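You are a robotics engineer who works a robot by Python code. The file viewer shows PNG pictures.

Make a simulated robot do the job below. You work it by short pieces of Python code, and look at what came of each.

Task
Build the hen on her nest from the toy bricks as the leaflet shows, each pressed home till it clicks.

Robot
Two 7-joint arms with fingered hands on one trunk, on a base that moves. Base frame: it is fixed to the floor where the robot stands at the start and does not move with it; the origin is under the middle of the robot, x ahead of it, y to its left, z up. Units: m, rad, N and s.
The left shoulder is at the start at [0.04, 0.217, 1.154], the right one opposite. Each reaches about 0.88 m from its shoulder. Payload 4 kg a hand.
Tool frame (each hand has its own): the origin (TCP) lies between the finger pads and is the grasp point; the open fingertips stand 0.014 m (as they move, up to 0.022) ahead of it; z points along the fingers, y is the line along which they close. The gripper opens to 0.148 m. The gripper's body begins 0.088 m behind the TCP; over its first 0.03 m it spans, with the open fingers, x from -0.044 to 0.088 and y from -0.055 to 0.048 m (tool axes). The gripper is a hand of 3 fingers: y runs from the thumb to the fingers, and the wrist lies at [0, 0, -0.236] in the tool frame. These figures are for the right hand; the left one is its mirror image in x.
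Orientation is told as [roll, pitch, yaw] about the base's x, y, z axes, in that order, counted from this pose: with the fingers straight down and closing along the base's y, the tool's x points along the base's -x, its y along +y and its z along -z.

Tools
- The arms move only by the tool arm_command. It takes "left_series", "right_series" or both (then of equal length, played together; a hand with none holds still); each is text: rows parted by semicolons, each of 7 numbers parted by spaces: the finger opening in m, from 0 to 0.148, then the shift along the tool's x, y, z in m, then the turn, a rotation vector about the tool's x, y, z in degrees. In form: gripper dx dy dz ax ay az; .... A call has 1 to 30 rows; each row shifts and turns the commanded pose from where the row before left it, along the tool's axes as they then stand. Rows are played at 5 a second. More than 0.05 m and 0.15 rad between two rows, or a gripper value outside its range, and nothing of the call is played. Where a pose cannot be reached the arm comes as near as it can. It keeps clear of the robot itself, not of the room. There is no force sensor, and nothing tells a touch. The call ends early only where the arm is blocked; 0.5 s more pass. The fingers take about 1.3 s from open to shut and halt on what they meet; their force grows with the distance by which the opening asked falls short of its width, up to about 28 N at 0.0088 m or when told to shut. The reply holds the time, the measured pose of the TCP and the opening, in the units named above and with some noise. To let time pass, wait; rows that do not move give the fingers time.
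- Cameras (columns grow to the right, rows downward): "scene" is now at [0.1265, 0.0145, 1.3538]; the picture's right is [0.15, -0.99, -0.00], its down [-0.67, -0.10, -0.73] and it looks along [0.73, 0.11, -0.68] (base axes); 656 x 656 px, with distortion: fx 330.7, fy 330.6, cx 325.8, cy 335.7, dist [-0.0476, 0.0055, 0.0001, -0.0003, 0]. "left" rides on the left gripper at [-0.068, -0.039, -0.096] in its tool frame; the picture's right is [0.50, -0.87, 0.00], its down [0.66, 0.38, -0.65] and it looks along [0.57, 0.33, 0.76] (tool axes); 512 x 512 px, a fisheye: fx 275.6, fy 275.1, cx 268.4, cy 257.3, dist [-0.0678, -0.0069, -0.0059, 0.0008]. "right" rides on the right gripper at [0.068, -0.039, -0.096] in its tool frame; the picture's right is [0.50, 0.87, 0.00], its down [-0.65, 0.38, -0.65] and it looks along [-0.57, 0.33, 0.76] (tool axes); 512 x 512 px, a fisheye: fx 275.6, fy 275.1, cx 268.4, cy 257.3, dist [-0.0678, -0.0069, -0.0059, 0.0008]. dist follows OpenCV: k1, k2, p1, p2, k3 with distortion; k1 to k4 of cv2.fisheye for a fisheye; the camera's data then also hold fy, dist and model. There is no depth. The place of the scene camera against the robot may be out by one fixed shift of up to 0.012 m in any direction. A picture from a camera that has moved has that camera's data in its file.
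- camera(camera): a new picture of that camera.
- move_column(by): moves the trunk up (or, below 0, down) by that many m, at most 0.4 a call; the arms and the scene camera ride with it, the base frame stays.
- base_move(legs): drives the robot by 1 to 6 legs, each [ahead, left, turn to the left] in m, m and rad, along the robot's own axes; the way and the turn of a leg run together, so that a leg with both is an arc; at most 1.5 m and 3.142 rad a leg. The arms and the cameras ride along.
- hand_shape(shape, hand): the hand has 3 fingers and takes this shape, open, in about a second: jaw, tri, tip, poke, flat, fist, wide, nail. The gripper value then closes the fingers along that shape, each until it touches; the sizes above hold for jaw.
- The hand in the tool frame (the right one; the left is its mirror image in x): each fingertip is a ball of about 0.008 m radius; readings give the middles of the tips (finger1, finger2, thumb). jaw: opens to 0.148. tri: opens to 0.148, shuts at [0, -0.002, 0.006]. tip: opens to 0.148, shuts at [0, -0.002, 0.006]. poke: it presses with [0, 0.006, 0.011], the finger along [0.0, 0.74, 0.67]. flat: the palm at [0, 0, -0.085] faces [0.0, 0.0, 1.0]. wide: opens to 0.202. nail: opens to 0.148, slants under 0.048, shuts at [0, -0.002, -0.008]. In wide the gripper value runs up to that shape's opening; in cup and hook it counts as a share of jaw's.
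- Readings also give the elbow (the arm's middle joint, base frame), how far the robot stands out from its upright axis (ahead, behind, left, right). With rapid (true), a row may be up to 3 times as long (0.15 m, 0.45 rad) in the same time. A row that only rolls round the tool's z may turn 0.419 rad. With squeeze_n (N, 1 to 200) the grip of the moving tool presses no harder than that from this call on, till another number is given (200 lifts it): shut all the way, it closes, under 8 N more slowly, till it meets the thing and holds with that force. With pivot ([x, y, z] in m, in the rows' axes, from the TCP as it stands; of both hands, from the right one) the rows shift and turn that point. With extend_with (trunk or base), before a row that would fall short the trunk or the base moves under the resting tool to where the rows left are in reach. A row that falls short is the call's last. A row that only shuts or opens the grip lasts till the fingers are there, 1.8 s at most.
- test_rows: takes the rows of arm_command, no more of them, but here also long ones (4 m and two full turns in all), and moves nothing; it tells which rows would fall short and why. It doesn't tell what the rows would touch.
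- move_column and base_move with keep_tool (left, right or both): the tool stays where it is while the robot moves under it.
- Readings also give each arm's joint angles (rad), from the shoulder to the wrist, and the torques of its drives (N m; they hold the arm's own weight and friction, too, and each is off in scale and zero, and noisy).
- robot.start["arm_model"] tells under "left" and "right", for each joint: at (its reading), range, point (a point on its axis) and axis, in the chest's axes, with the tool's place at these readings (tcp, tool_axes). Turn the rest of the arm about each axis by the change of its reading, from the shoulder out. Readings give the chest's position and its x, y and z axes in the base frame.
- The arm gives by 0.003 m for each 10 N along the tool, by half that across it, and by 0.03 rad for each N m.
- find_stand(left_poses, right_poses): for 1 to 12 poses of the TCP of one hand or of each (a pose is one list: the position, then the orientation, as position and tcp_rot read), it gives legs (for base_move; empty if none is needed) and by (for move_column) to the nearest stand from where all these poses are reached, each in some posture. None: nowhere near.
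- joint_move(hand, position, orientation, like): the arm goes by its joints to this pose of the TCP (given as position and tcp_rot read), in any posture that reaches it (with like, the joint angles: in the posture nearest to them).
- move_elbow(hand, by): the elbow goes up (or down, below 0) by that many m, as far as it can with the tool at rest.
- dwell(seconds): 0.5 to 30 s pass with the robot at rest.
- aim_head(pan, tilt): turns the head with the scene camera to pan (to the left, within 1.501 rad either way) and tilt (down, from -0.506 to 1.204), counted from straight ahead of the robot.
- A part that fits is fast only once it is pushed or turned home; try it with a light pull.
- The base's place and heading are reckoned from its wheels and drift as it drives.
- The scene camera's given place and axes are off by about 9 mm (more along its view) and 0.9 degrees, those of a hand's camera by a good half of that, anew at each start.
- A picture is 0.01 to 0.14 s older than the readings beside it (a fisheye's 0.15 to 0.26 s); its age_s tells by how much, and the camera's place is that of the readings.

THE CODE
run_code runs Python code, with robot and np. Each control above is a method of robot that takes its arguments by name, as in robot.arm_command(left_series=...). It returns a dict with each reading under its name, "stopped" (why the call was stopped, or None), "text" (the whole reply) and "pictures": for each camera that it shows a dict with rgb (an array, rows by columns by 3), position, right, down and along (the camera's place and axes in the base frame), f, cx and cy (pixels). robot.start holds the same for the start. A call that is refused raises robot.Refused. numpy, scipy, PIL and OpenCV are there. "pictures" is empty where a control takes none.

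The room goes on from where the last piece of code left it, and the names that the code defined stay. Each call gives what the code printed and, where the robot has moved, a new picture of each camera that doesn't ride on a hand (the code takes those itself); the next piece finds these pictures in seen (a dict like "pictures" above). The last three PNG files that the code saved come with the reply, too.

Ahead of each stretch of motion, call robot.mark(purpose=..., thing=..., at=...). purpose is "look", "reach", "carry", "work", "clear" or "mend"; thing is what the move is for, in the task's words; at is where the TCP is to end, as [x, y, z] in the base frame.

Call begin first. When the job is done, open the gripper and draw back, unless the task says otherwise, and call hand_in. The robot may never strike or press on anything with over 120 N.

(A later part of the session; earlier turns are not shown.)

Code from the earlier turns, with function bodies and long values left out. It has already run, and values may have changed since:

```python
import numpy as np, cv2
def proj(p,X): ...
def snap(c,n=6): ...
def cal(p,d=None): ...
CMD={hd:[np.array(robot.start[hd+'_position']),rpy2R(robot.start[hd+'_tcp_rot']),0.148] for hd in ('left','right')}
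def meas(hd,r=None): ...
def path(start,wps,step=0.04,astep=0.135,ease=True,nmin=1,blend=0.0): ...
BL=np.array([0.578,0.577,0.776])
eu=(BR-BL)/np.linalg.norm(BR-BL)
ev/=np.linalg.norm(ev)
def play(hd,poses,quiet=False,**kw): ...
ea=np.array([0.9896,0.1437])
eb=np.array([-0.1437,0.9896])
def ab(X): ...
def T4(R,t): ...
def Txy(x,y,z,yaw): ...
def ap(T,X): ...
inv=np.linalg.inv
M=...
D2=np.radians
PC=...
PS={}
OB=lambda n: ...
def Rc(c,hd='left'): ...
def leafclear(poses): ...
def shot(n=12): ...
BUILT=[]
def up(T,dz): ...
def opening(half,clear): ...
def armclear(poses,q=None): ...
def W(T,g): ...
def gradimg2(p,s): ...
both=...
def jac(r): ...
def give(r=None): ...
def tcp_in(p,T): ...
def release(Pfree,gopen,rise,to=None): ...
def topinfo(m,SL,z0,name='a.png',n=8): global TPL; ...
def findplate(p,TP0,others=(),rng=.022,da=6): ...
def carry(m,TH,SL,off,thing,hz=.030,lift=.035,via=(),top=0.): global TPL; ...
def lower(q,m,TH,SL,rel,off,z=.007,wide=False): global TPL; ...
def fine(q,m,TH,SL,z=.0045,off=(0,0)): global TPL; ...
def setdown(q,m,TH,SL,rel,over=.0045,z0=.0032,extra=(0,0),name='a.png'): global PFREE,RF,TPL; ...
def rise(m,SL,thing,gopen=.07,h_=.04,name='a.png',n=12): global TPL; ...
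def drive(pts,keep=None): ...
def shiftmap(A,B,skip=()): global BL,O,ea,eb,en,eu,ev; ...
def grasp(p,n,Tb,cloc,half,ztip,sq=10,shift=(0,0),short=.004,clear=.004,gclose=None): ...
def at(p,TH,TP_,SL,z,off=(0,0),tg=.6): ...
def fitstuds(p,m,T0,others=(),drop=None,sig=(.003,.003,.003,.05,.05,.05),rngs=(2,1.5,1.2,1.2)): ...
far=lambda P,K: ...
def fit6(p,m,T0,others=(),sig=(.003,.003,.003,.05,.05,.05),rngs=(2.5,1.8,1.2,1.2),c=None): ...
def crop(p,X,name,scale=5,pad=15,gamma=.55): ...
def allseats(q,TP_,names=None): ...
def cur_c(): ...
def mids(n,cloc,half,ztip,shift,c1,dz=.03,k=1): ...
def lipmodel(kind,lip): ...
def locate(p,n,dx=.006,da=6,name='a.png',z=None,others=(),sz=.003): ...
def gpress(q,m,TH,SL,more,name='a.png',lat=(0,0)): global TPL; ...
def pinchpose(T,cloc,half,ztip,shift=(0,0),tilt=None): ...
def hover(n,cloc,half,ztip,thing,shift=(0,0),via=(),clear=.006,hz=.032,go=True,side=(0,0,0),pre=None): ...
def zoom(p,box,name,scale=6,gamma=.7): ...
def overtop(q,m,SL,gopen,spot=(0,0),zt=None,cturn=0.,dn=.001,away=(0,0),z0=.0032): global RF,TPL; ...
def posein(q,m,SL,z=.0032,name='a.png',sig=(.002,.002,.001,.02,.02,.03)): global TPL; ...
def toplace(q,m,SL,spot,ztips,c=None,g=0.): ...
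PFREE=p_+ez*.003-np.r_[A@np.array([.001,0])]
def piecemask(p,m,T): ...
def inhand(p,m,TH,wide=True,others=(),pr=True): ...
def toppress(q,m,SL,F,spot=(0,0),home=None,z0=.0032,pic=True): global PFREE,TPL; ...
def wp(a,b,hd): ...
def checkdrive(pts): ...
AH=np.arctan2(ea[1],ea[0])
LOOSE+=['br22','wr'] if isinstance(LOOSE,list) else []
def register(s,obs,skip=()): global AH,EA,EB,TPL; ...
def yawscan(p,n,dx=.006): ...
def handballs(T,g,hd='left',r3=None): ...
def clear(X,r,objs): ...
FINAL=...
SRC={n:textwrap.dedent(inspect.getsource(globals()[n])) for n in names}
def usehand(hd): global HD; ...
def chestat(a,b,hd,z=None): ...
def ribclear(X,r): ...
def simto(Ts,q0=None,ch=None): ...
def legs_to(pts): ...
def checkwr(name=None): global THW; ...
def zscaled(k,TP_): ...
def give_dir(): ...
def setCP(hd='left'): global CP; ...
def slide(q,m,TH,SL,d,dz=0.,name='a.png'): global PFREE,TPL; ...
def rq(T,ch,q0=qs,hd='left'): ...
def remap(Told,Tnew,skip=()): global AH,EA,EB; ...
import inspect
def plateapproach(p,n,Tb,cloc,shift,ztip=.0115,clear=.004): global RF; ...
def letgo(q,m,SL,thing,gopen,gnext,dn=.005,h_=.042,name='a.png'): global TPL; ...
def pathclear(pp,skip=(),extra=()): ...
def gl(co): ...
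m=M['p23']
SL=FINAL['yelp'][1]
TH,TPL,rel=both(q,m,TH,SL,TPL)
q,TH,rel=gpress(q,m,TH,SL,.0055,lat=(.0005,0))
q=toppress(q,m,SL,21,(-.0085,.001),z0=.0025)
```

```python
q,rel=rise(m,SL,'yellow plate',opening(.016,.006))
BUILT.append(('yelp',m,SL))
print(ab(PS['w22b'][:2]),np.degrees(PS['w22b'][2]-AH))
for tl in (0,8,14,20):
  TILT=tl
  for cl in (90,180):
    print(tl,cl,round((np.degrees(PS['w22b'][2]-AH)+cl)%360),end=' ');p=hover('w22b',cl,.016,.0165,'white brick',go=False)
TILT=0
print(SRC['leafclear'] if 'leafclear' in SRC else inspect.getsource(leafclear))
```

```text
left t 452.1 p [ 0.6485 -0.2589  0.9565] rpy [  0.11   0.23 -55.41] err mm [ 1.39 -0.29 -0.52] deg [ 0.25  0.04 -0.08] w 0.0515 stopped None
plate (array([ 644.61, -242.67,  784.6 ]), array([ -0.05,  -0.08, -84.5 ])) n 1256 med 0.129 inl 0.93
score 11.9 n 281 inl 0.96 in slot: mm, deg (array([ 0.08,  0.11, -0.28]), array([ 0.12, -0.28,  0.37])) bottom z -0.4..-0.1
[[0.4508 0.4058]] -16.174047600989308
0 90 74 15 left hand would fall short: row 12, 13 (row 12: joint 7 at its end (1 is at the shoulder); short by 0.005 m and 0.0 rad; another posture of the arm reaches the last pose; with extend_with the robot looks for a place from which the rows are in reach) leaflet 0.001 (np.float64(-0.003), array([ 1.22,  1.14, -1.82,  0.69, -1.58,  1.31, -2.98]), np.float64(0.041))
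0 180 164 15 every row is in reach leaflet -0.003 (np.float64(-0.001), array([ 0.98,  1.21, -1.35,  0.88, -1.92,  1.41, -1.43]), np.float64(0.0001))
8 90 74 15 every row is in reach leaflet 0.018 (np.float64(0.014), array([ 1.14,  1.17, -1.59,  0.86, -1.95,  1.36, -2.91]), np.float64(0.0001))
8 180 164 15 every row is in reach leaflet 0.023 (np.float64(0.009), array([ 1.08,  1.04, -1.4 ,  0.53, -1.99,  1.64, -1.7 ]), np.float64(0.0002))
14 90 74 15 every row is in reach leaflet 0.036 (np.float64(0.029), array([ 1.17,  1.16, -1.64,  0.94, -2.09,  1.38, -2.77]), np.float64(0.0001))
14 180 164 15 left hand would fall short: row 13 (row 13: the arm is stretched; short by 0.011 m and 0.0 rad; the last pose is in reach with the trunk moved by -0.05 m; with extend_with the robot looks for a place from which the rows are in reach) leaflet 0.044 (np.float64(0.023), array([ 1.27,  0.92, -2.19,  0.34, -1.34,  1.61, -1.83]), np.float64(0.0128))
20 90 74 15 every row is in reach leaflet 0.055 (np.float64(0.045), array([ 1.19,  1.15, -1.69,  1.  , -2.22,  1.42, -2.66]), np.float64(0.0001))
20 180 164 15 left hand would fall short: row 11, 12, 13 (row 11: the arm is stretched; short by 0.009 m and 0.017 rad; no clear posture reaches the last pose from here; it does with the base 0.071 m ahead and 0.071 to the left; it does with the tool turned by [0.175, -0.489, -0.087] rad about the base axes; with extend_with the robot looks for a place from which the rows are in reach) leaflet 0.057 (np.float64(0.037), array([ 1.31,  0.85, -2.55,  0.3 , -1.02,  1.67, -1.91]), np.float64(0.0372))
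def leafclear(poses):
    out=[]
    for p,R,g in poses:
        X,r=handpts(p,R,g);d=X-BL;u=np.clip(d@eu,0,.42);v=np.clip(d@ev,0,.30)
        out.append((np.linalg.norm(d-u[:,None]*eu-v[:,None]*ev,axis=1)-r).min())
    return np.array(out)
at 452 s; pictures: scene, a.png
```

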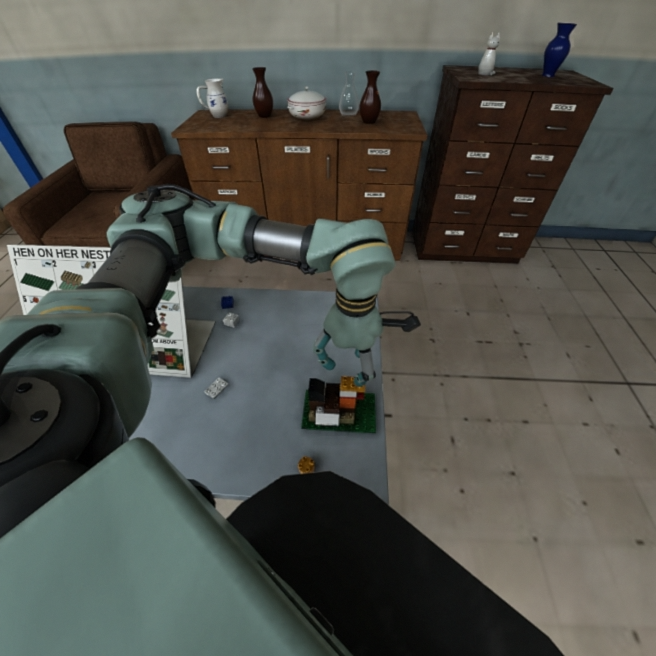

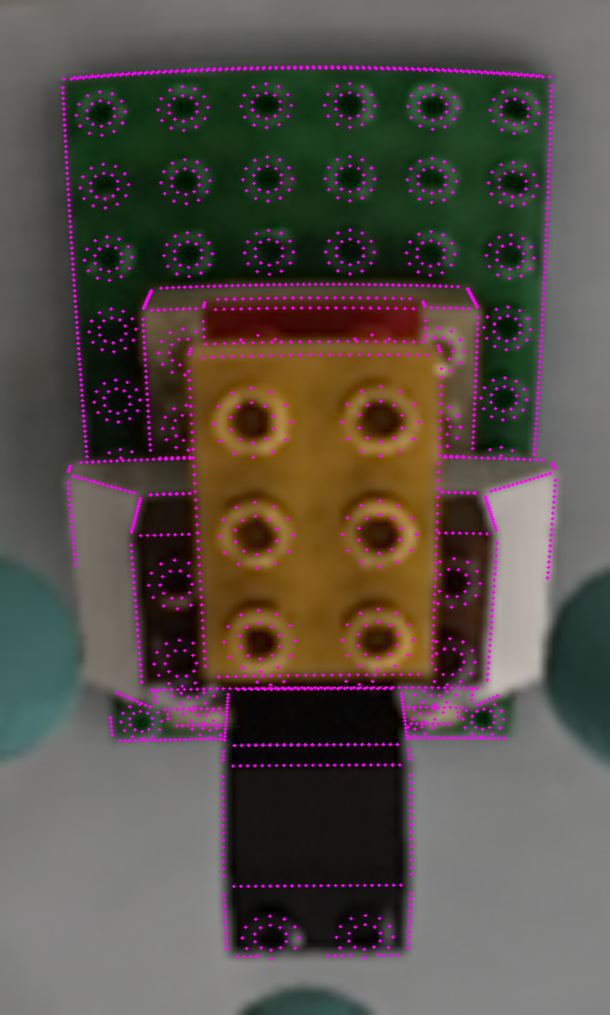

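```python
s_=snap('scene',6);c_=cal(s_)
cs=np.array([BL+eu*u_+ev*v_ for u_,v_ in [(0,0),(.42,0),(.42,.30),(0,.30)]]);print(ab(cs[:,:2]),cs[:,2])
pts=np.vstack([np.linspace(cs[i],cs[(i+1)%4],30) for i in range(4)]+[ap(OB(n)[1],[0,0,.019])[None] for n in LOOSE])
uv=proj(c_,pts);from PIL import Image,ImageDraw
im=Image.fromarray(s_['rgb'].astype('uint8')).crop((0,220,400,490)).resize((1200,810),Image.BICUBIC);dr=ImageDraw.Draw(im)
for u_,v_ in uv: x_,y_=(u_+.5)*3,(v_-220+.5)*3;dr.ellipse([x_-2,y_-2,x_+2,y_+2],fill=(255,0,255))
im.save('a.png')
for tl in (14,17):
    T=pinchpose(OB('w22b')[1],90,.016,.0135,tilt=tl);ww=[W(up(T,z_),.053) for z_ in (.07,.035,0)]
    print(tl,leafclear(ww).round(3),armclear(path(CMD['left'],ww)));X,r=handballs(T,.053);print(clear(X,r,[(n,)+OB(n) for n in LOOSE if n!='w22b']))
```

```text
[[0.2615 0.8826]
 [0.2541 0.4626]
 [0.4024 0.4612]
 [0.4099 0.8812]] [0.776  0.778  1.0387 1.0367]
14 [0.04  0.036 0.031] (np.float64(0.02), array([ 1.08,  1.1 , -1.62,  0.83, -2.03,  1.3 , -2.78]), np.float64(0.0001))
(np.float64(0.0304), 'blue', 17)
17 [0.044 0.045 0.041] (np.float64(0.03), array([ 1.09,  1.09, -1.64,  0.87, -2.1 ,  1.31, -2.71]), np.float64(0.0001))
(np.float64(0.0304), 'blue', 17)
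at 452 s; pictures: a.png
```

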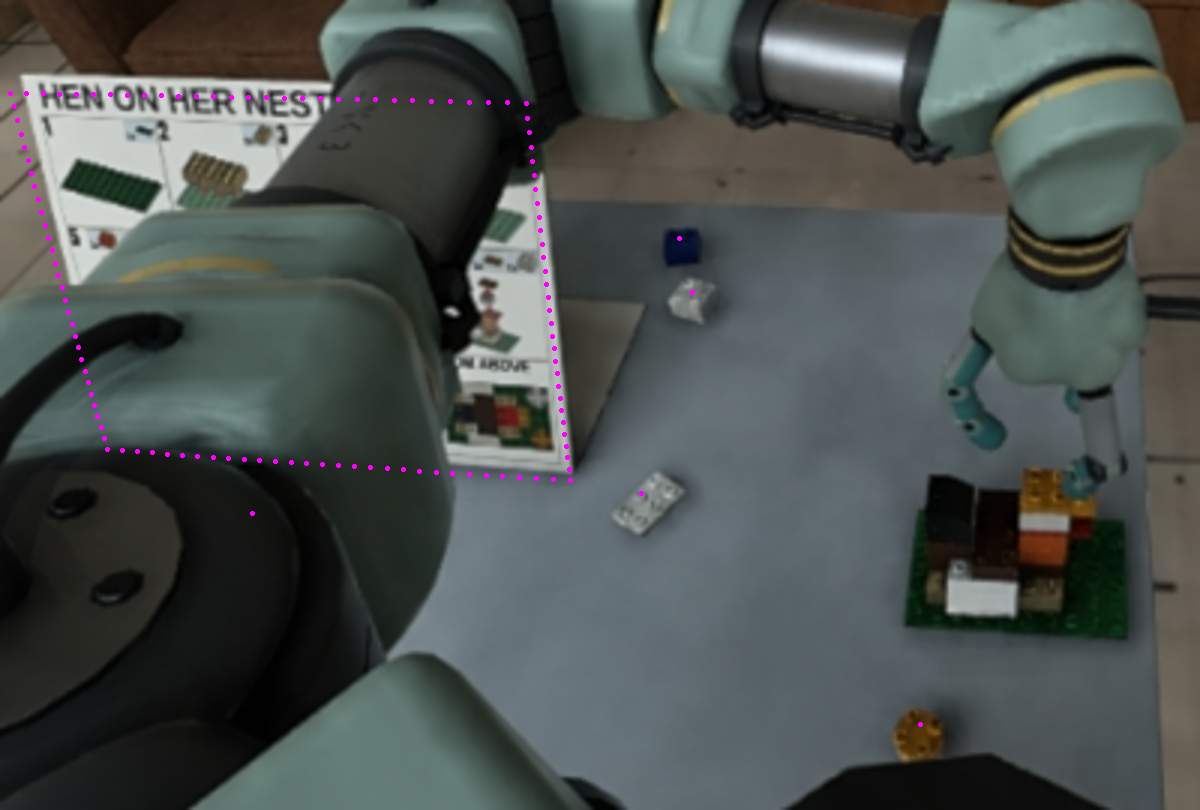

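```python
TILT=17
p=hover('w22b',90,.016,.0135,'white brick',hz=.036)
Tb=locate(p,'w22b',.012,10)
```

```text
15 every row is in reach leaflet 0.045 (np.float64(0.037), array([ 1.18,  1.16, -1.67,  0.98, -2.15,  1.4 , -2.71]), np.float64(0.0001))
left t 455.9 p [0.8738 0.1033 0.8439] rpy [  8.54  14.84 -68.3 ] err mm [ 1.83 -0.45  4.61] deg [0.11 0.2  0.36] w 0.0517 stopped None
[1.187, 1.171, -1.655, 1.0, -2.175, 1.419, -2.705]
w22b score 9.8 moved [-0.7  0.8] (array([869.35,  93.23, 780.07]), array([ 0.  ,  0.  , -9.81])) 220 0.95
at 456 s; pictures: scene, a.png
```

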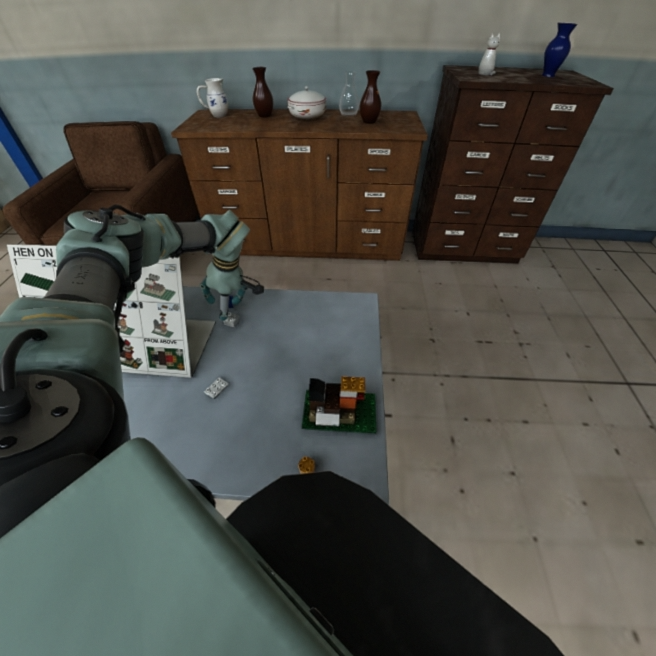

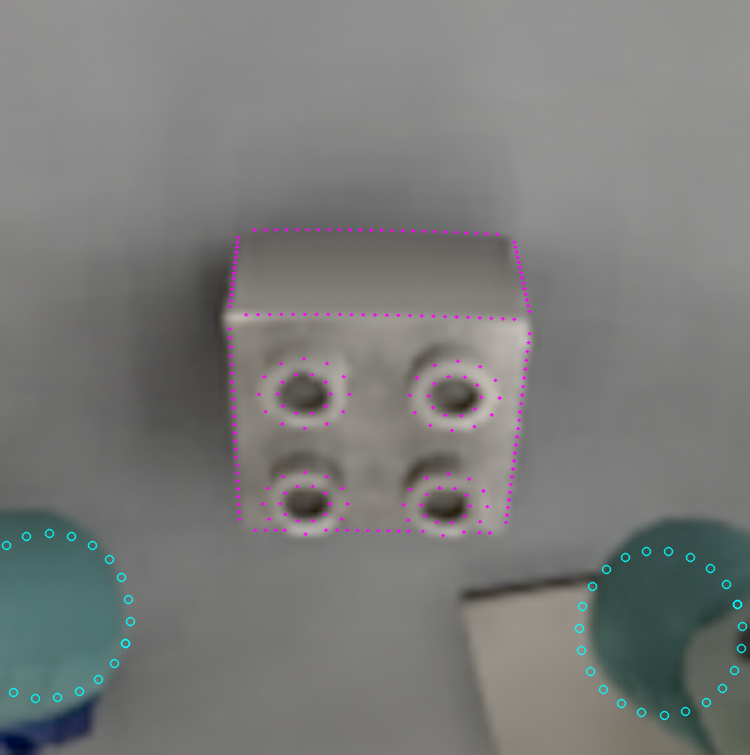

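```python
m=M[PC['w22b'][0]]
TH=grasp(p,'w22b',up(Tb,.002),90,.016,.014,9,gclose=.026)
```

```text
w22b score 7.5 moved [ 0.3 -0.9] (array([869.67,  92.35, 777.97]), array([ 0.  ,  0.  , -9.51])) 202 0.99
 tips before closing [[25.9, -3.1, 15.7], [-1.6, 42.3, 29.7], [-30.3, -1.8, 15.5]]
 rest mm [ 2.4  0.5 -2.6]
left t 459.5 p [0.8715 0.1047 0.8009] rpy [  9.05  14.73 -68.7 ] err mm [-0.34  0.13  1.78] deg [ 0.31 -0.05  0.2 ] w 0.0312 stopped None
[[-0.0185, 0.015, 0.005], [0.011, 0.0061, 0.0027], [0.0002, -0.0239, 0.0058]]
score 10.4 n 173 med 0.191 inl 0.88 sd deg [0.36 0.43 0.31] 
 tips in piece [[21.5, 0.1, 12.4], [1.0, 22.0, 19.8], [-21.6, 0.9, 11.5]] world (array([872.08,  96.81, 781.3 ]), array([ 3.91, -1.4 , -4.94]))
at 460 s; pictures: scene, b.png
```

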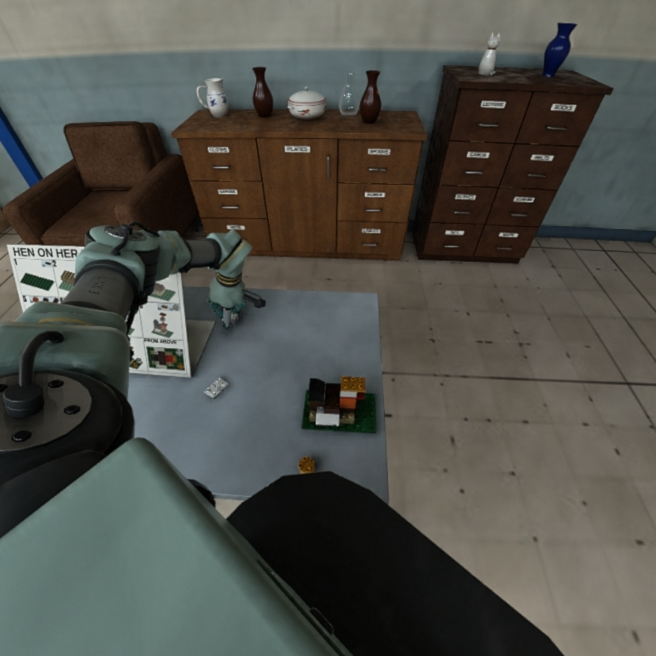

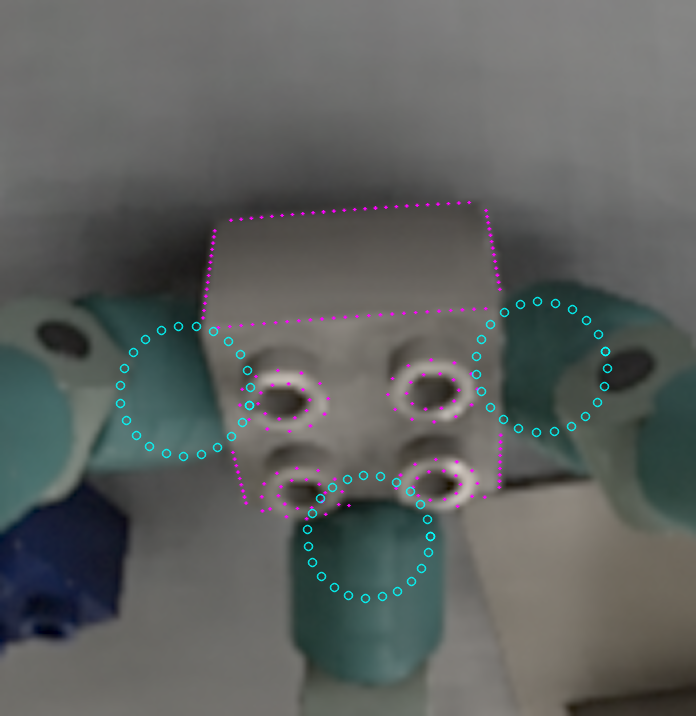

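```python
SL=FINAL['w22b'][1]@Txy(0,0,0,np.pi/2)
def drycarry(TH,SL,hz,lift,via=(),top=0.):
    Tt=TPL@SL@Txy(0,0,hz,0)@inv(TH);p,R,g=CMD[HD];d=p-Tt[:3,3];d[2]=0;d=d/np.linalg.norm(d)*.03
    pp=path(CMD[HD],[(p+[0,0,lift],R,g)]+list(via)+[(Tt[:3,3]+d+[0,0,.012+top],Tt[:3,:3],g),W(Tt,g)],blend=.8)
    objs=[(n_,m_,TPL@S_) for n_,m_,S_ in BUILT]+[(n,)+OB(n) for n in LOOSE]
    pc=[clear(ap(T4(R_,P_)@TH,[[x,y,0] for x in(-.016,.016) for y in (-.016,.016)]),np.zeros(4),objs)[0] for P_,R_,g_ in pp]
    print('hand',pathclear(pp),'\npiece',np.round(np.array(pc)*1000),'\nleaflet',(leafclear(pp)*1000).round(),armclear(pp) if HD=='left' else '')
    return min(pc),min(a for a,b in pathclear(pp))/1000
P_,R_,g_=CMD['left'];via=[(P_+np.r_[-eb[:2]*.05-ea[:2]*.03,.075],R_,g_)]
a_,b_=drycarry(TH,SL,.02,.025,via,.003)
assert a_>.01 and b_>.01
q,TH,rel=carry(m,TH,SL,(0,0),'white brick',hz=.02,lift=.025,via=via,top=.003)
```

```text
hand [(35, 'blue'), (63, 'blue'), (96, 'blue'), (129, 'blue'), (144, 'wp'), (132, 'blks'), (101, 'blks'), (77, 'blks'), (55, 'blks'), (42, 'blks'), (40, 'blks'), (32, 'yelp'), (26, 'yelp'), (20, 'yelp')] 
piece [ 40.  59.  92. 127. 146. 146. 129.  94.  63.  43.  34.  25.  21.  16.] 
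leaflet [ 41.  62.  74.  83.  95. 116. 145. 176. 210. 246. 282. 317. 339. 348.] (np.float64(0.031), array([ 1.38,  0.78, -1.61,  1.95, -2.45,  2.17, -1.55]), np.float64(0.0002))
17 every row is in reach leaflet 0.041 (np.float64(0.031), array([ 1.38,  0.78, -1.61,  1.95, -2.45,  2.17, -1.55]), np.float64(0.0002))
left t 464.1 p [ 0.6432 -0.2475  0.9339] rpy [  8.82  14.67 -53.51] err mm [-2.04  1.64 -2.28] deg [ 0.08 -0.1  -0.17] w 0.0312 stopped None
[1.384, 0.789, -1.623, 1.981, -2.443, 2.162, -1.522] [[-0.0203, 0.012, 0.0056], [0.0085, 0.0076, 0.0013], [-0.0001, -0.0241, 0.0066]]
score 11.7 n 186 med 0.148 inl 0.89 sd deg [0.29 0.45 0.33] 
 tips in piece [[20.4, 1.0, 12.8], [2.0, 21.4, 23.4], [-21.0, 0.1, 12.1]] world (array([ 645.11, -258.28,  913.04]), array([ 1.2 , -0.71,  4.55]))
plate (array([ 644.46, -242.23,  785.72]), array([ -0.06,  -0.06, -84.41])) n 1291 med 0.109 inl 0.94
piece in its slot: mm, deg (array([-1.05, -0.17, 18.5 ]), array([ 1.26, -0.77, -1.03]))
at 464 s; pictures: scene, a.png
```

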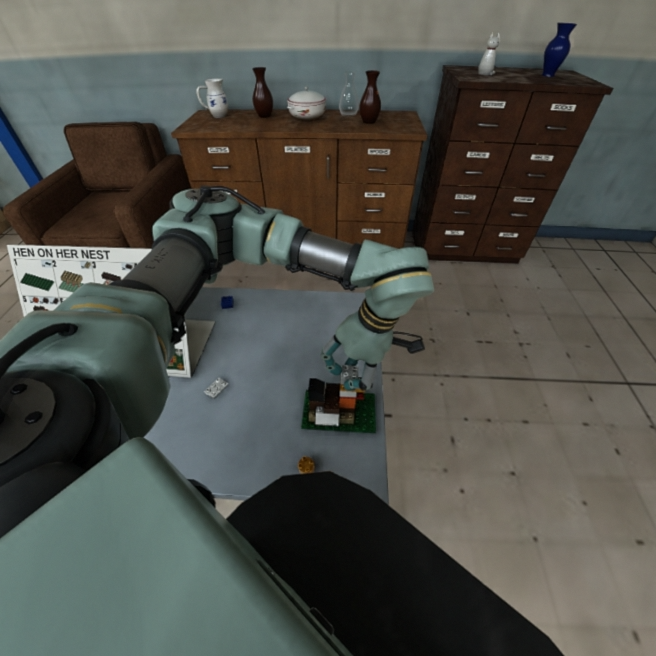

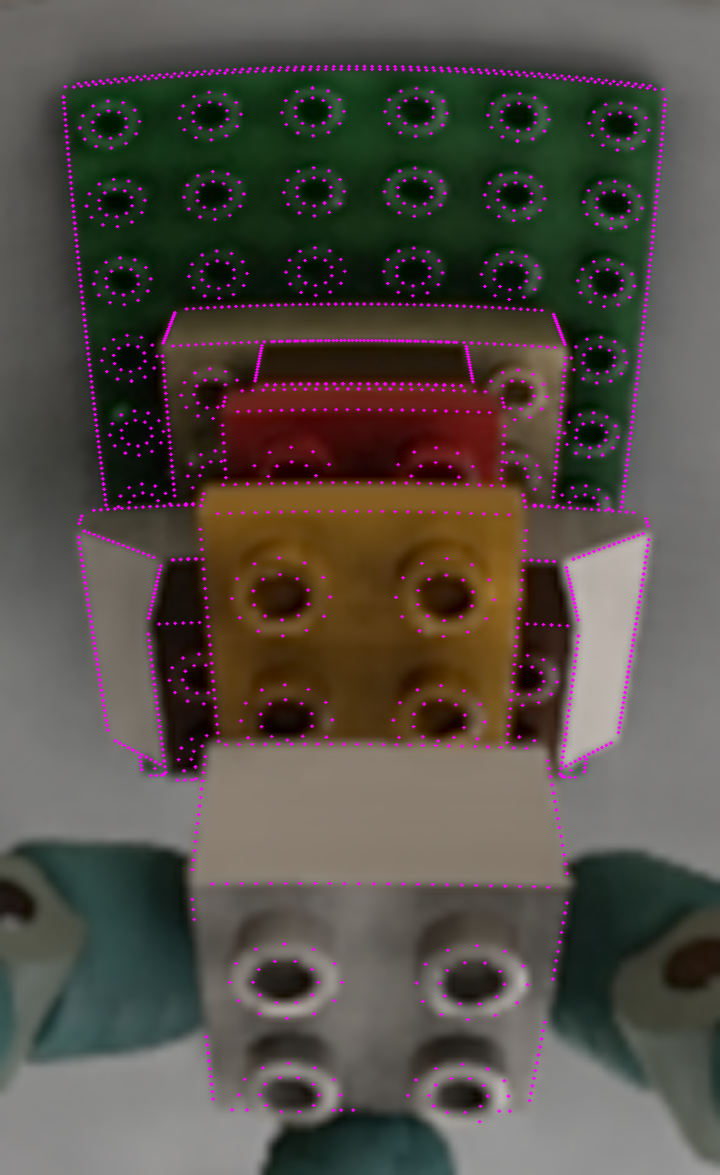

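```python
w=at(q,TH,TPL,SL,.0058,(-.0005,0),tg=.7)
pp=path(CMD['left'],[w],step=.006,astep=.05,ease=False);pp+=[pp[-1]]*3
play('left',pp);q=shot();TH,TPL,rel=both(q,m,TH,SL,TPL)
```

```text
left t 465.4 p [ 0.6446 -0.2492  0.9231] rpy [  8.08  14.32 -52.48] err mm [-1.02 -0.45 -0.23] deg [ 0.25 -0.15  0.02] w 0.0312 stopped None
score 12.1 n 197 med 0.129 inl 0.92 sd deg [0.28 0.38 0.31] 
 tips in piece [[20.8, 0.3, 12.1], [0.5, 20.2, 23.0], [-21.0, 0.4, 11.7]] world (array([ 646.58, -259.83,  900.75]), array([0.79, 0.49, 6.6 ]))
plate (array([ 645.2 , -242.71,  785.81]), array([ -0.07,  -0.08, -84.47])) n 1255 med 0.118 inl 0.93
piece in its slot: mm, deg (array([-0.41, -1.33,  6.12]), array([0.87, 0.42, 1.07]))
at 465 s; pictures: scene, a.png
```

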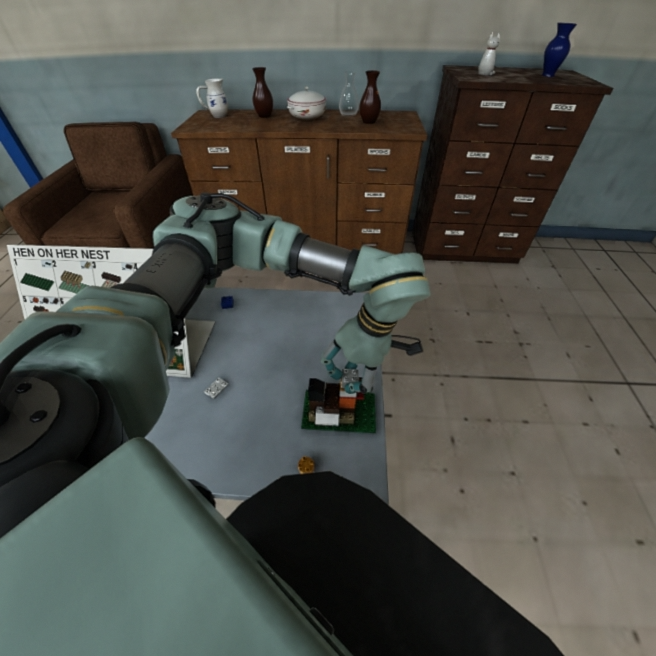

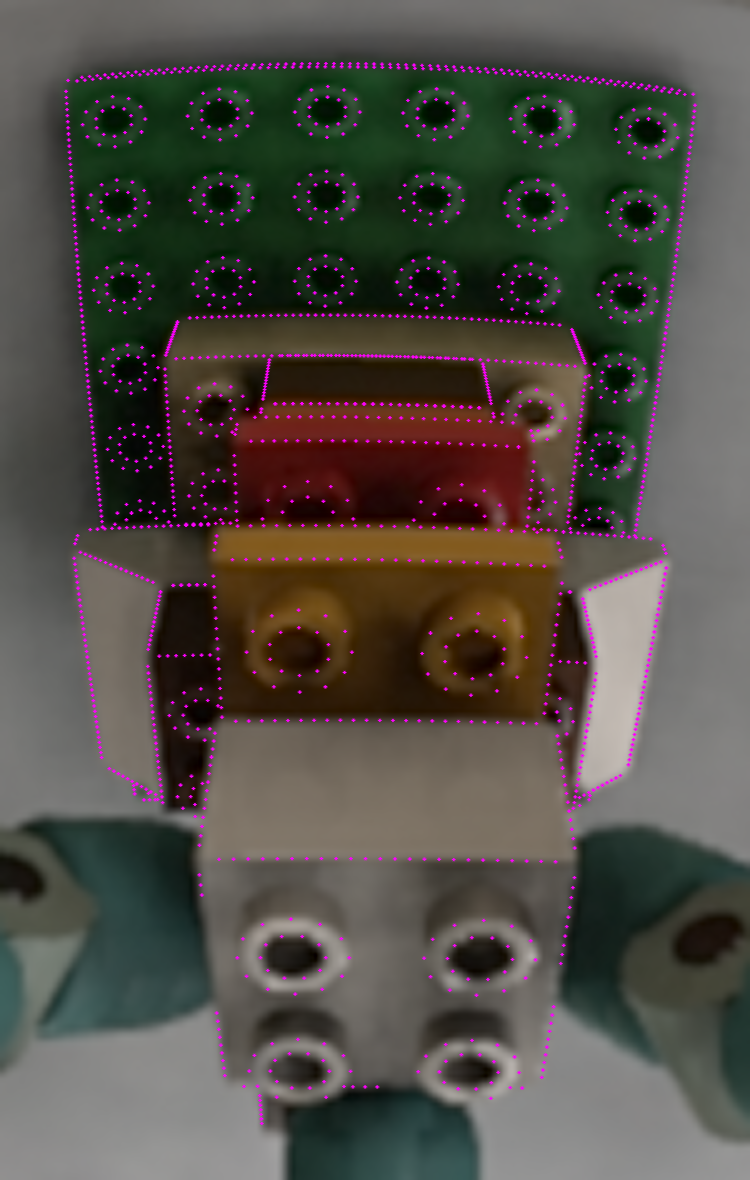

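```python
robot.mark(purpose='work',thing='white brick',at=list(map(float,(TPL@SL@inv(TH))[:3,3])))
setCP()
q,TH,rel=setdown(q,m,TH,SL,rel,over=.0025,extra=(0,-.0008))
```

```text
CP [ 0.02  0.17 -1.  ]
left t 466.4 p [ 0.6445 -0.2495  0.9191] rpy [  8.14  14.32 -52.48] err mm [-1.53 -1.73  1.19] deg [ 0.28 -0.19  0.01] w 0.0311 stopped None
F [-0.   0.4  3.7] [[-0.0215, 0.0124, 0.006], [0.0091, 0.0057, 0.0023], [-0.0001, -0.0241, 0.0066]]
score 11.7 n 195 med 0.154 inl 0.92 sd deg [0.3  0.41 0.32] 
 tips in piece [[21.3, 0.1, 11.7], [0.1, 21.3, 21.6], [-21.0, 0.4, 11.1]] world (array([ 646.8 , -257.8 ,  897.23]), array([0.28, 0.59, 6.44]))
plate (array([ 645.09, -242.09,  784.95]), array([ -0.09,   0.  , -84.36])) n 1246 med 0.128 inl 0.94
piece in its slot: mm, deg (array([-0.03,  0.2 ,  3.48]), array([0.28, 0.5 , 0.79]))
at 466 s; pictures: scene, a.png
```

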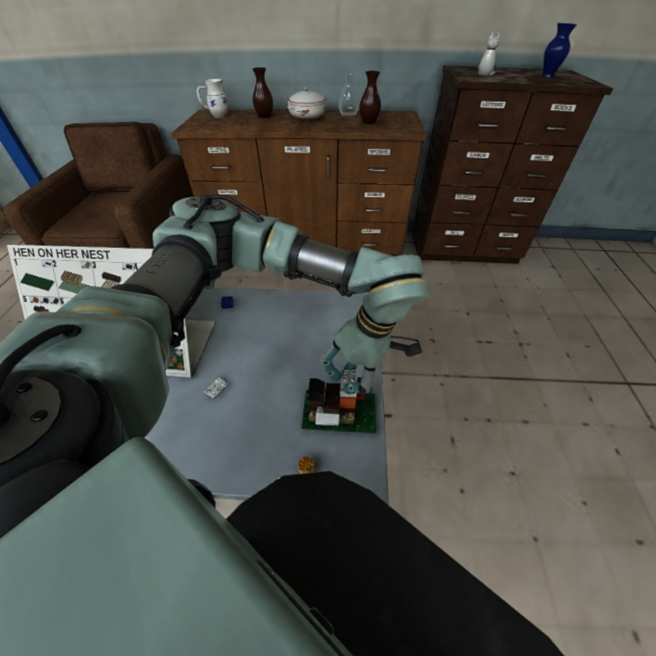

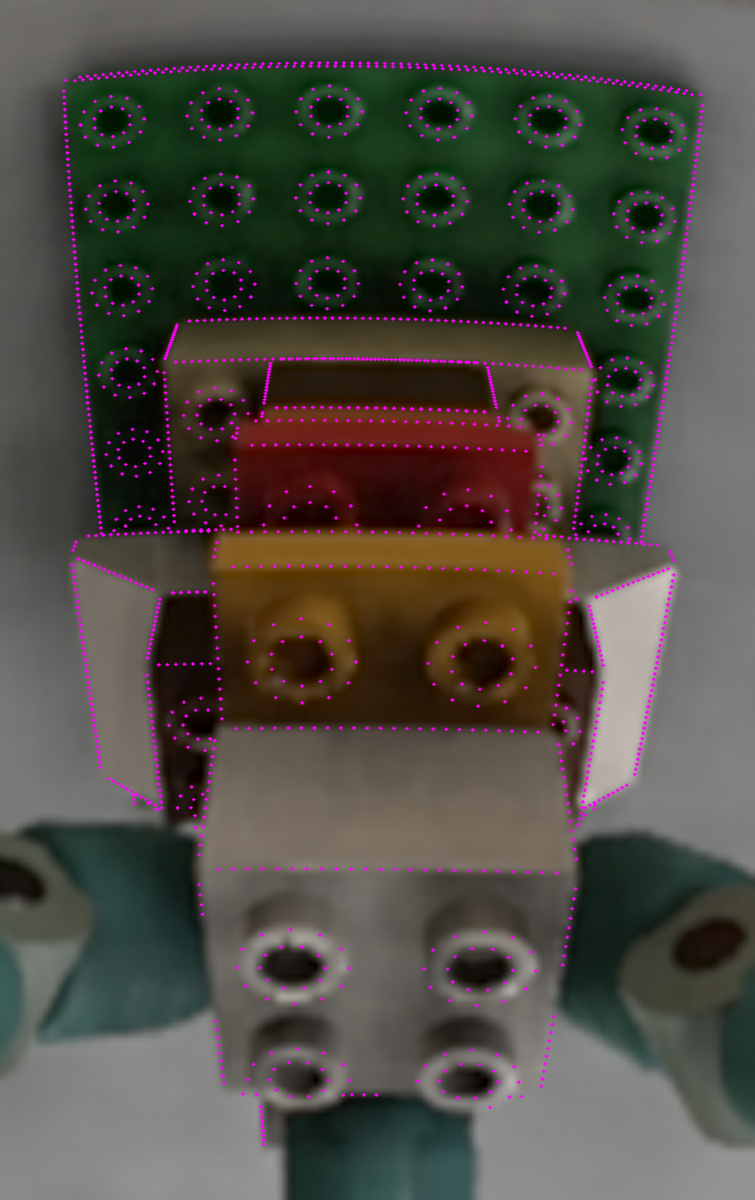

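```python
q,TH,rel=gpress(q,m,TH,SL,.0095,lat=(0,-.0003))
```

```text
left t 467.6 p [ 0.6439 -0.2493  0.9136] rpy [  7.91  13.98 -52.71] err mm [-2.36 -2.84  5.19] deg [-0.12 -0.23 -0.16] w 0.0327 stopped None
F [-1.2 -0.8 15.5] [[-0.0213, 0.0131, 0.0038], [0.009, 0.0055, 0.0026], [-0.0006, -0.0226, 0.0055]]
score 10.0 n 176 med 0.147 inl 0.93 sd deg [0.38 0.39 0.26] 
 tips in piece [[21.5, -0.2, 11.9], [-0.2, 21.1, 19.1], [-19.7, 0.4, 10.3]] world (array([ 647.07, -259.1 ,  893.56]), array([0.44, 0.41, 6.31]))
plate (array([ 645.6 , -243.8 ,  784.76]), array([ -0.07,  -0.11, -84.51])) n 1236 med 0.136 inl 0.94
piece in its slot: mm, deg (array([-0.12,  0.41, -0.03]), array([0.55, 0.34, 0.82]))
at 468 s; pictures: scene, a.png
```

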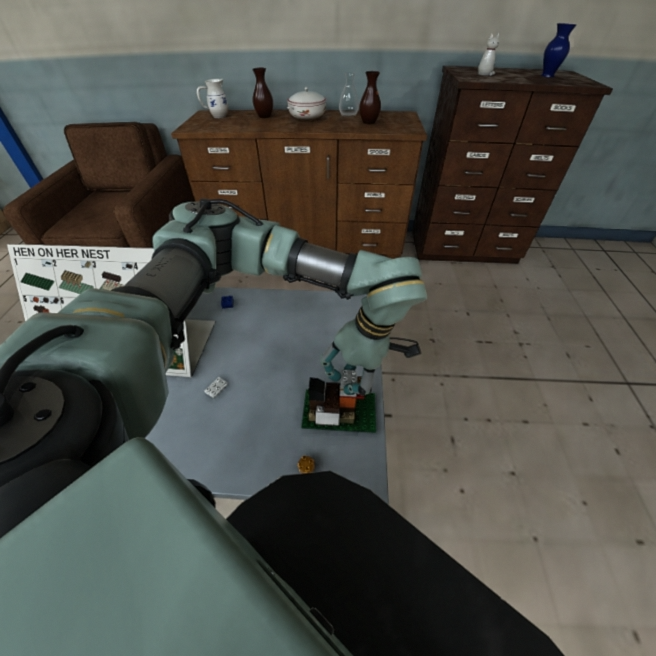

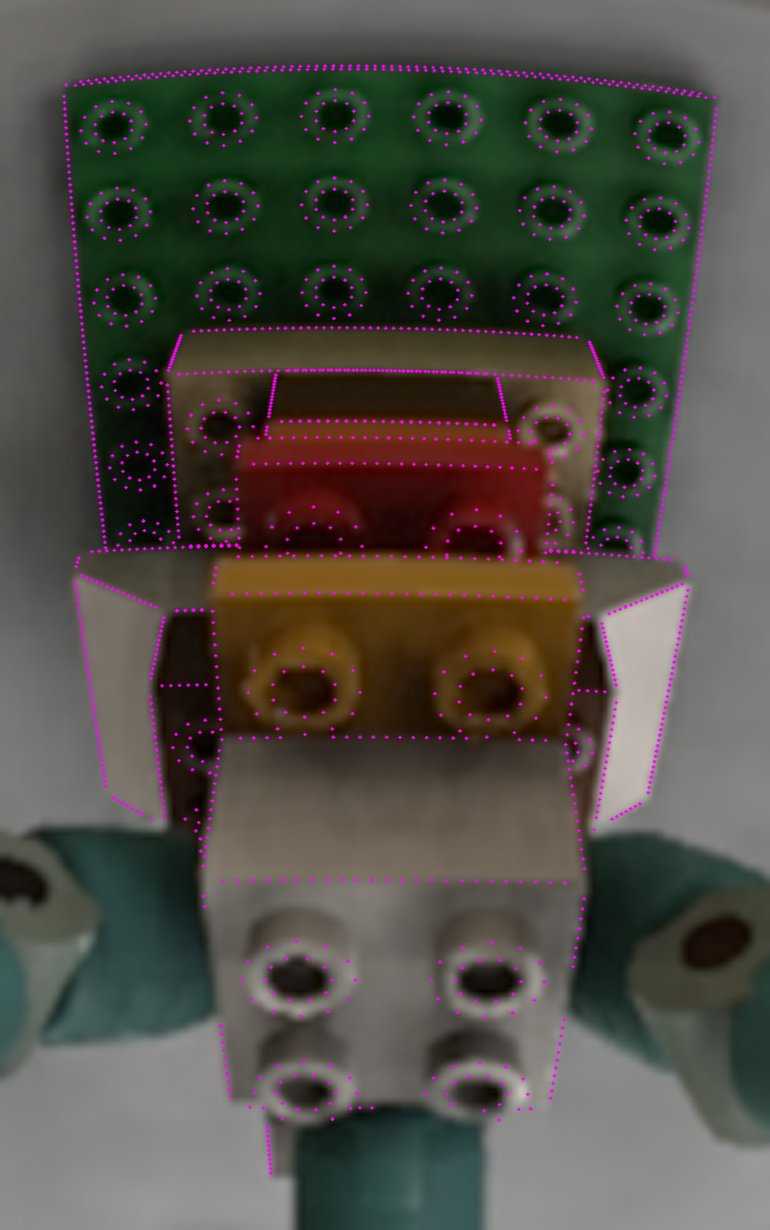

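```python
print(PFREE,CMD['left'][0],meas('left')[0])
q,rel=letgo(q,m,SL,'white brick',opening(.016,.002),opening(.016,.005),dn=.005,h_=.045)
BUILT.append(('w22b',m,SL))
print(ab(PS['reds'][:2]),np.degrees(PS['reds'][2]-AH),PC['reds'][0])
for tl in (0,10):
  TILT=tl
  for cl in (0,180):
    print(tl,cl,round((np.degrees(PS['reds'][2]-AH)+cl)%360),end=' ');p=hover('reds',cl,.016,.0155,'red slope',go=False)
    T=pinchpose(OB('reds')[1],cl,.016,.0155);print('   ',leafclear([W(up(T,z_),.053) for z_ in (.07,.035,0)]).round(3))
TILT=0
```

```text
[ 0.646  -0.2482  0.9204] [ 0.6463 -0.2465  0.9084] [ 0.6439 -0.2493  0.9136]
left t 469.9 p [ 0.6441 -0.2474  0.9584] rpy [  8.08  14.09 -52.54] err mm [-1.88  0.79 -2.01] deg [ 0.07 -0.29 -0.03] w 0.0511 stopped None
plate (array([ 645.11, -242.94,  786.72]), array([ -0.09,  -0.01, -84.28])) n 1316 med 0.116 inl 0.95
score 10.7 n 220 inl 0.95 in slot: mm, deg (array([0.07, 0.07, 0.21]), array([0.5 , 0.29, 0.45])) bottom z -0.0..0.4
[[0.1955 0.6951]] 94.67124026872642 s22
0 0 95 20 every row is in reach leaflet 0.036 (np.float64(0.13), array([ 1.59,  1.99, -2.29,  1.19, -1.57,  1.09, -2.98]), np.float64(0.0262))
    [0.054 0.037 0.02 ]
0 180 275 28 left hand would fall short: row 21, 22, 23, 24, 26 (row 21: joint 5, 7 at its end (1 is at the shoulder); short by 0.021 m and 0.122 rad; another posture of the arm reaches the last pose; with extend_with the robot looks for a place from which the rows are in reach) leaflet 0.039 (np.float64(0.126), array([-0.04,  1.78, -1.51,  1.28, -2.84, -0.6 , -2.98]), np.float64(0.1343))
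    [0.057 0.04  0.023]
10 0 95 20 every row is in reach leaflet 0.033 (np.float64(0.126), array([ 1.39,  1.95, -2.21,  1.36, -1.76,  0.96, -2.7 ]), np.float64(0.0001))
    [0.052 0.035 0.017]
10 180 275 28 left hand would fall short: row 20, 21, 22, 23, 24, 26 (row 20: joint 5, 7 at its end (1 is at the shoulder); short by 0.006 m and 0.035 rad; another posture of the arm reaches the last pose; with extend_with the robot looks for a place from which the rows are in reach) leaflet 0.037 (np.float64(0.129), array([ 0.67,  1.75, -2.09,  1.09, -2.84, -0.91, -2.98]), np.float64(0.1139))
    [0.056 0.039 0.022]
at 470 s; pictures: scene, a.png
```

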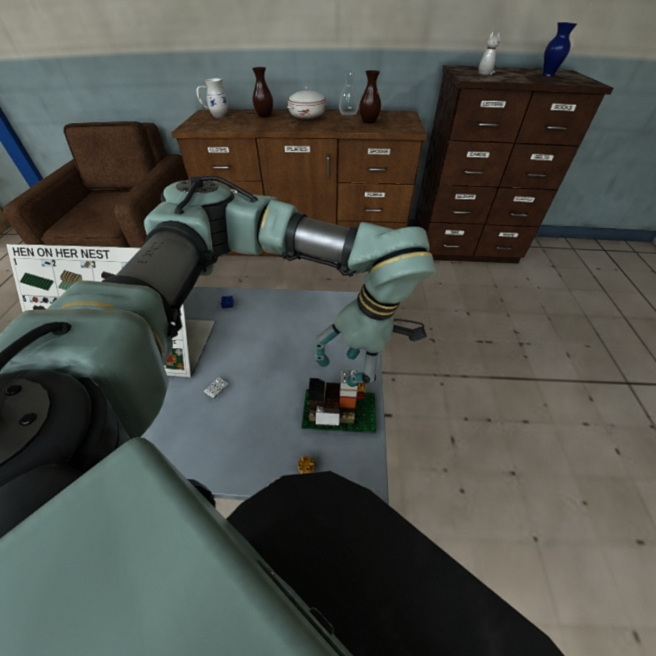

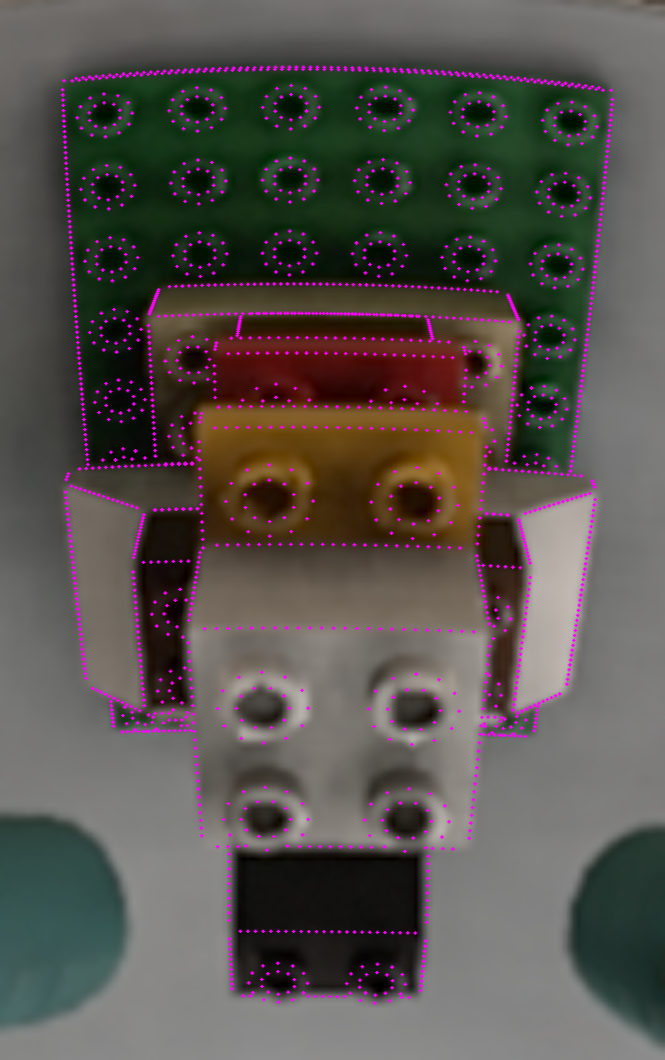

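```python
TILT=0
Tg=pinchpose(OB('reds')[1],180,.016,.0155);hv=up(Tg,.034);P_,R_,g_=CMD['left'];g=opening(.016,.006)
c0=D2(cur_c());c1=PS['reds'][2]+np.pi;print(np.degrees([c0,c1]))
vv=P_+(hv[:3,3]-P_)*.45;vv[2]=.955;via=[(vv,Rc(c0+(c1-c0)*.5),g)]
pre=np.r_[-eb[:2]*.02-ea[:2]*.008,.035]
pp=path(CMD['left'],via+[(hv[:3,3]+pre,hv[:3,:3],g),W(hv,g)],blend=1.)
print(pathclear(pp,('reds',)));print((leafclear(pp)*1000).round())
p=hover('reds',180,.016,.0155,'red slope',via=via,pre=pre,hz=.034,go=False)
```

```text
[ 96.3757 281.11  ]
[(24, 'w22b'), (23, 'w22b'), (30, 'w22b'), (41, 'w22b'), (52, 'blks'), (54, 'blks'), (62, 'blks'), (75, 'blks'), (89, 'blks'), (106, 'blks'), (125, 'blks'), (146, 'blks'), (146, 'wp'), (141, 'wp'), (134, 'wp'), (127, 'wp'), (123, 'wp'), (127, 'wp'), (134, 'wp'), (140, 'wp'), (149, 'wp'), (161, 'wp'), (174, 'wp'), (189, 'wp'), (203, 'wp'), (210, 'wp'), (211, 'wp')]
[338. 322. 308. 295. 277. 249. 223. 198. 175. 156. 140. 130. 113.  93.  82.  81.  83.  74.  70.  67.  64.  63.  62.  62.  57.  46.  40.]
29 every row is in reach leaflet 0.04 (np.float64(0.129), array([ 1.39,  1.95, -2.22,  1.31, -1.47,  0.95,  0.21]), np.float64(0.0002))
at 470 s; pictures: scene
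```

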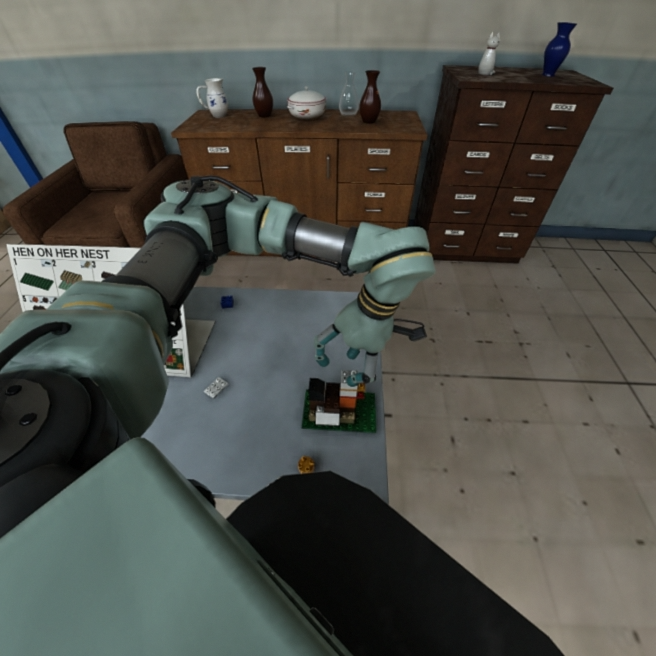

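```python
p=hover('reds',180,.016,.0155,'red slope',via=via,pre=pre,hz=.034)
Tb=locate(p,'reds',.014,10)
```

```text
29 every row is in reach leaflet 0.04 (np.float64(0.129), array([ 1.39,  1.95, -2.22,  1.31, -1.47,  0.95,  0.21]), np.float64(0.0002))
left t 476.8 p [0.5851 0.337  0.8372] rpy [  0.    -0.06 131.04] err mm [-1.45 -0.68  1.7 ] deg [ 0.04  0.04 -0.07] w 0.0511 stopped None
[1.419, 1.983, -2.206, 1.34, -1.536, 0.981, 0.227]
reds score 12.3 moved [ 5.6 -7.2] (array([589.51, 344.07, 777.82]), array([ 0.  ,  0.  , 99.96])) 191 0.99
at 477 s; pictures: scene, a.png
```

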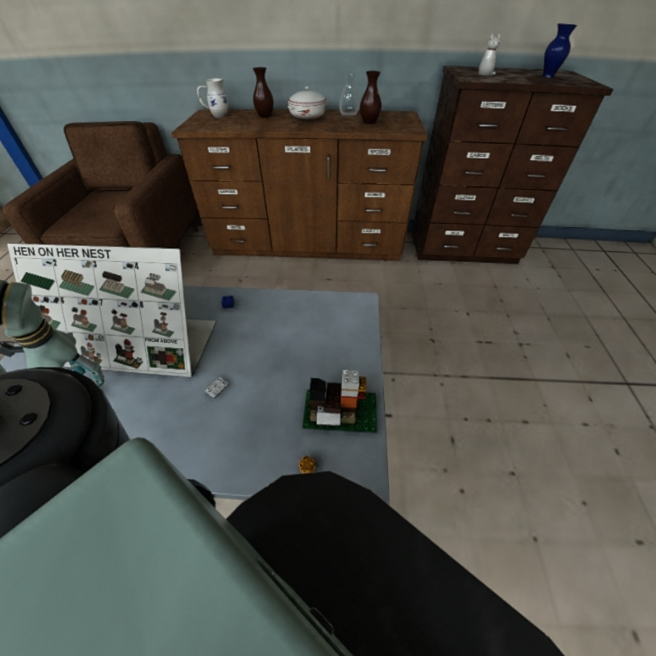

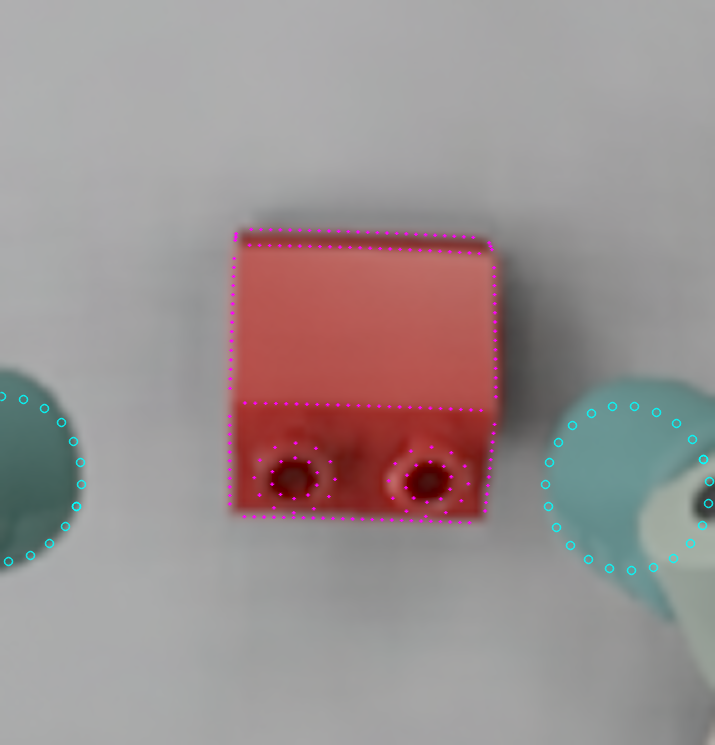

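```python
c_=cal(p);pts=np.vstack([np.linspace(cs[i],cs[(i+1)%4],120) for i in range(2)]+[np.linspace(cs[3],cs[0],60)])
Tg=pinchpose(up(Tb,.002),180,.016,.0155);X,r=handballs(Tg,opening(.016,.004));print(ab(X[:,:2])[:,0].max(),leafclear([W(Tg,opening(.016,.004))]))
uv=proj(c_,pts);im=Image.fromarray(np.clip(p['rgb'],0,255).astype('uint8')).resize((1024,1024),Image.BICUBIC);dr=ImageDraw.Draw(im)
for u_,v_ in uv: x_,y_=(u_+.5)*2,(v_+.5)*2;dr.ellipse([x_-2,y_-2,x_+2,y_+2],fill=(255,0,255))
im.save('a.png')
```

```text
0.2503941880579367 [0.0189]
at 477 s; pictures: a.png
```

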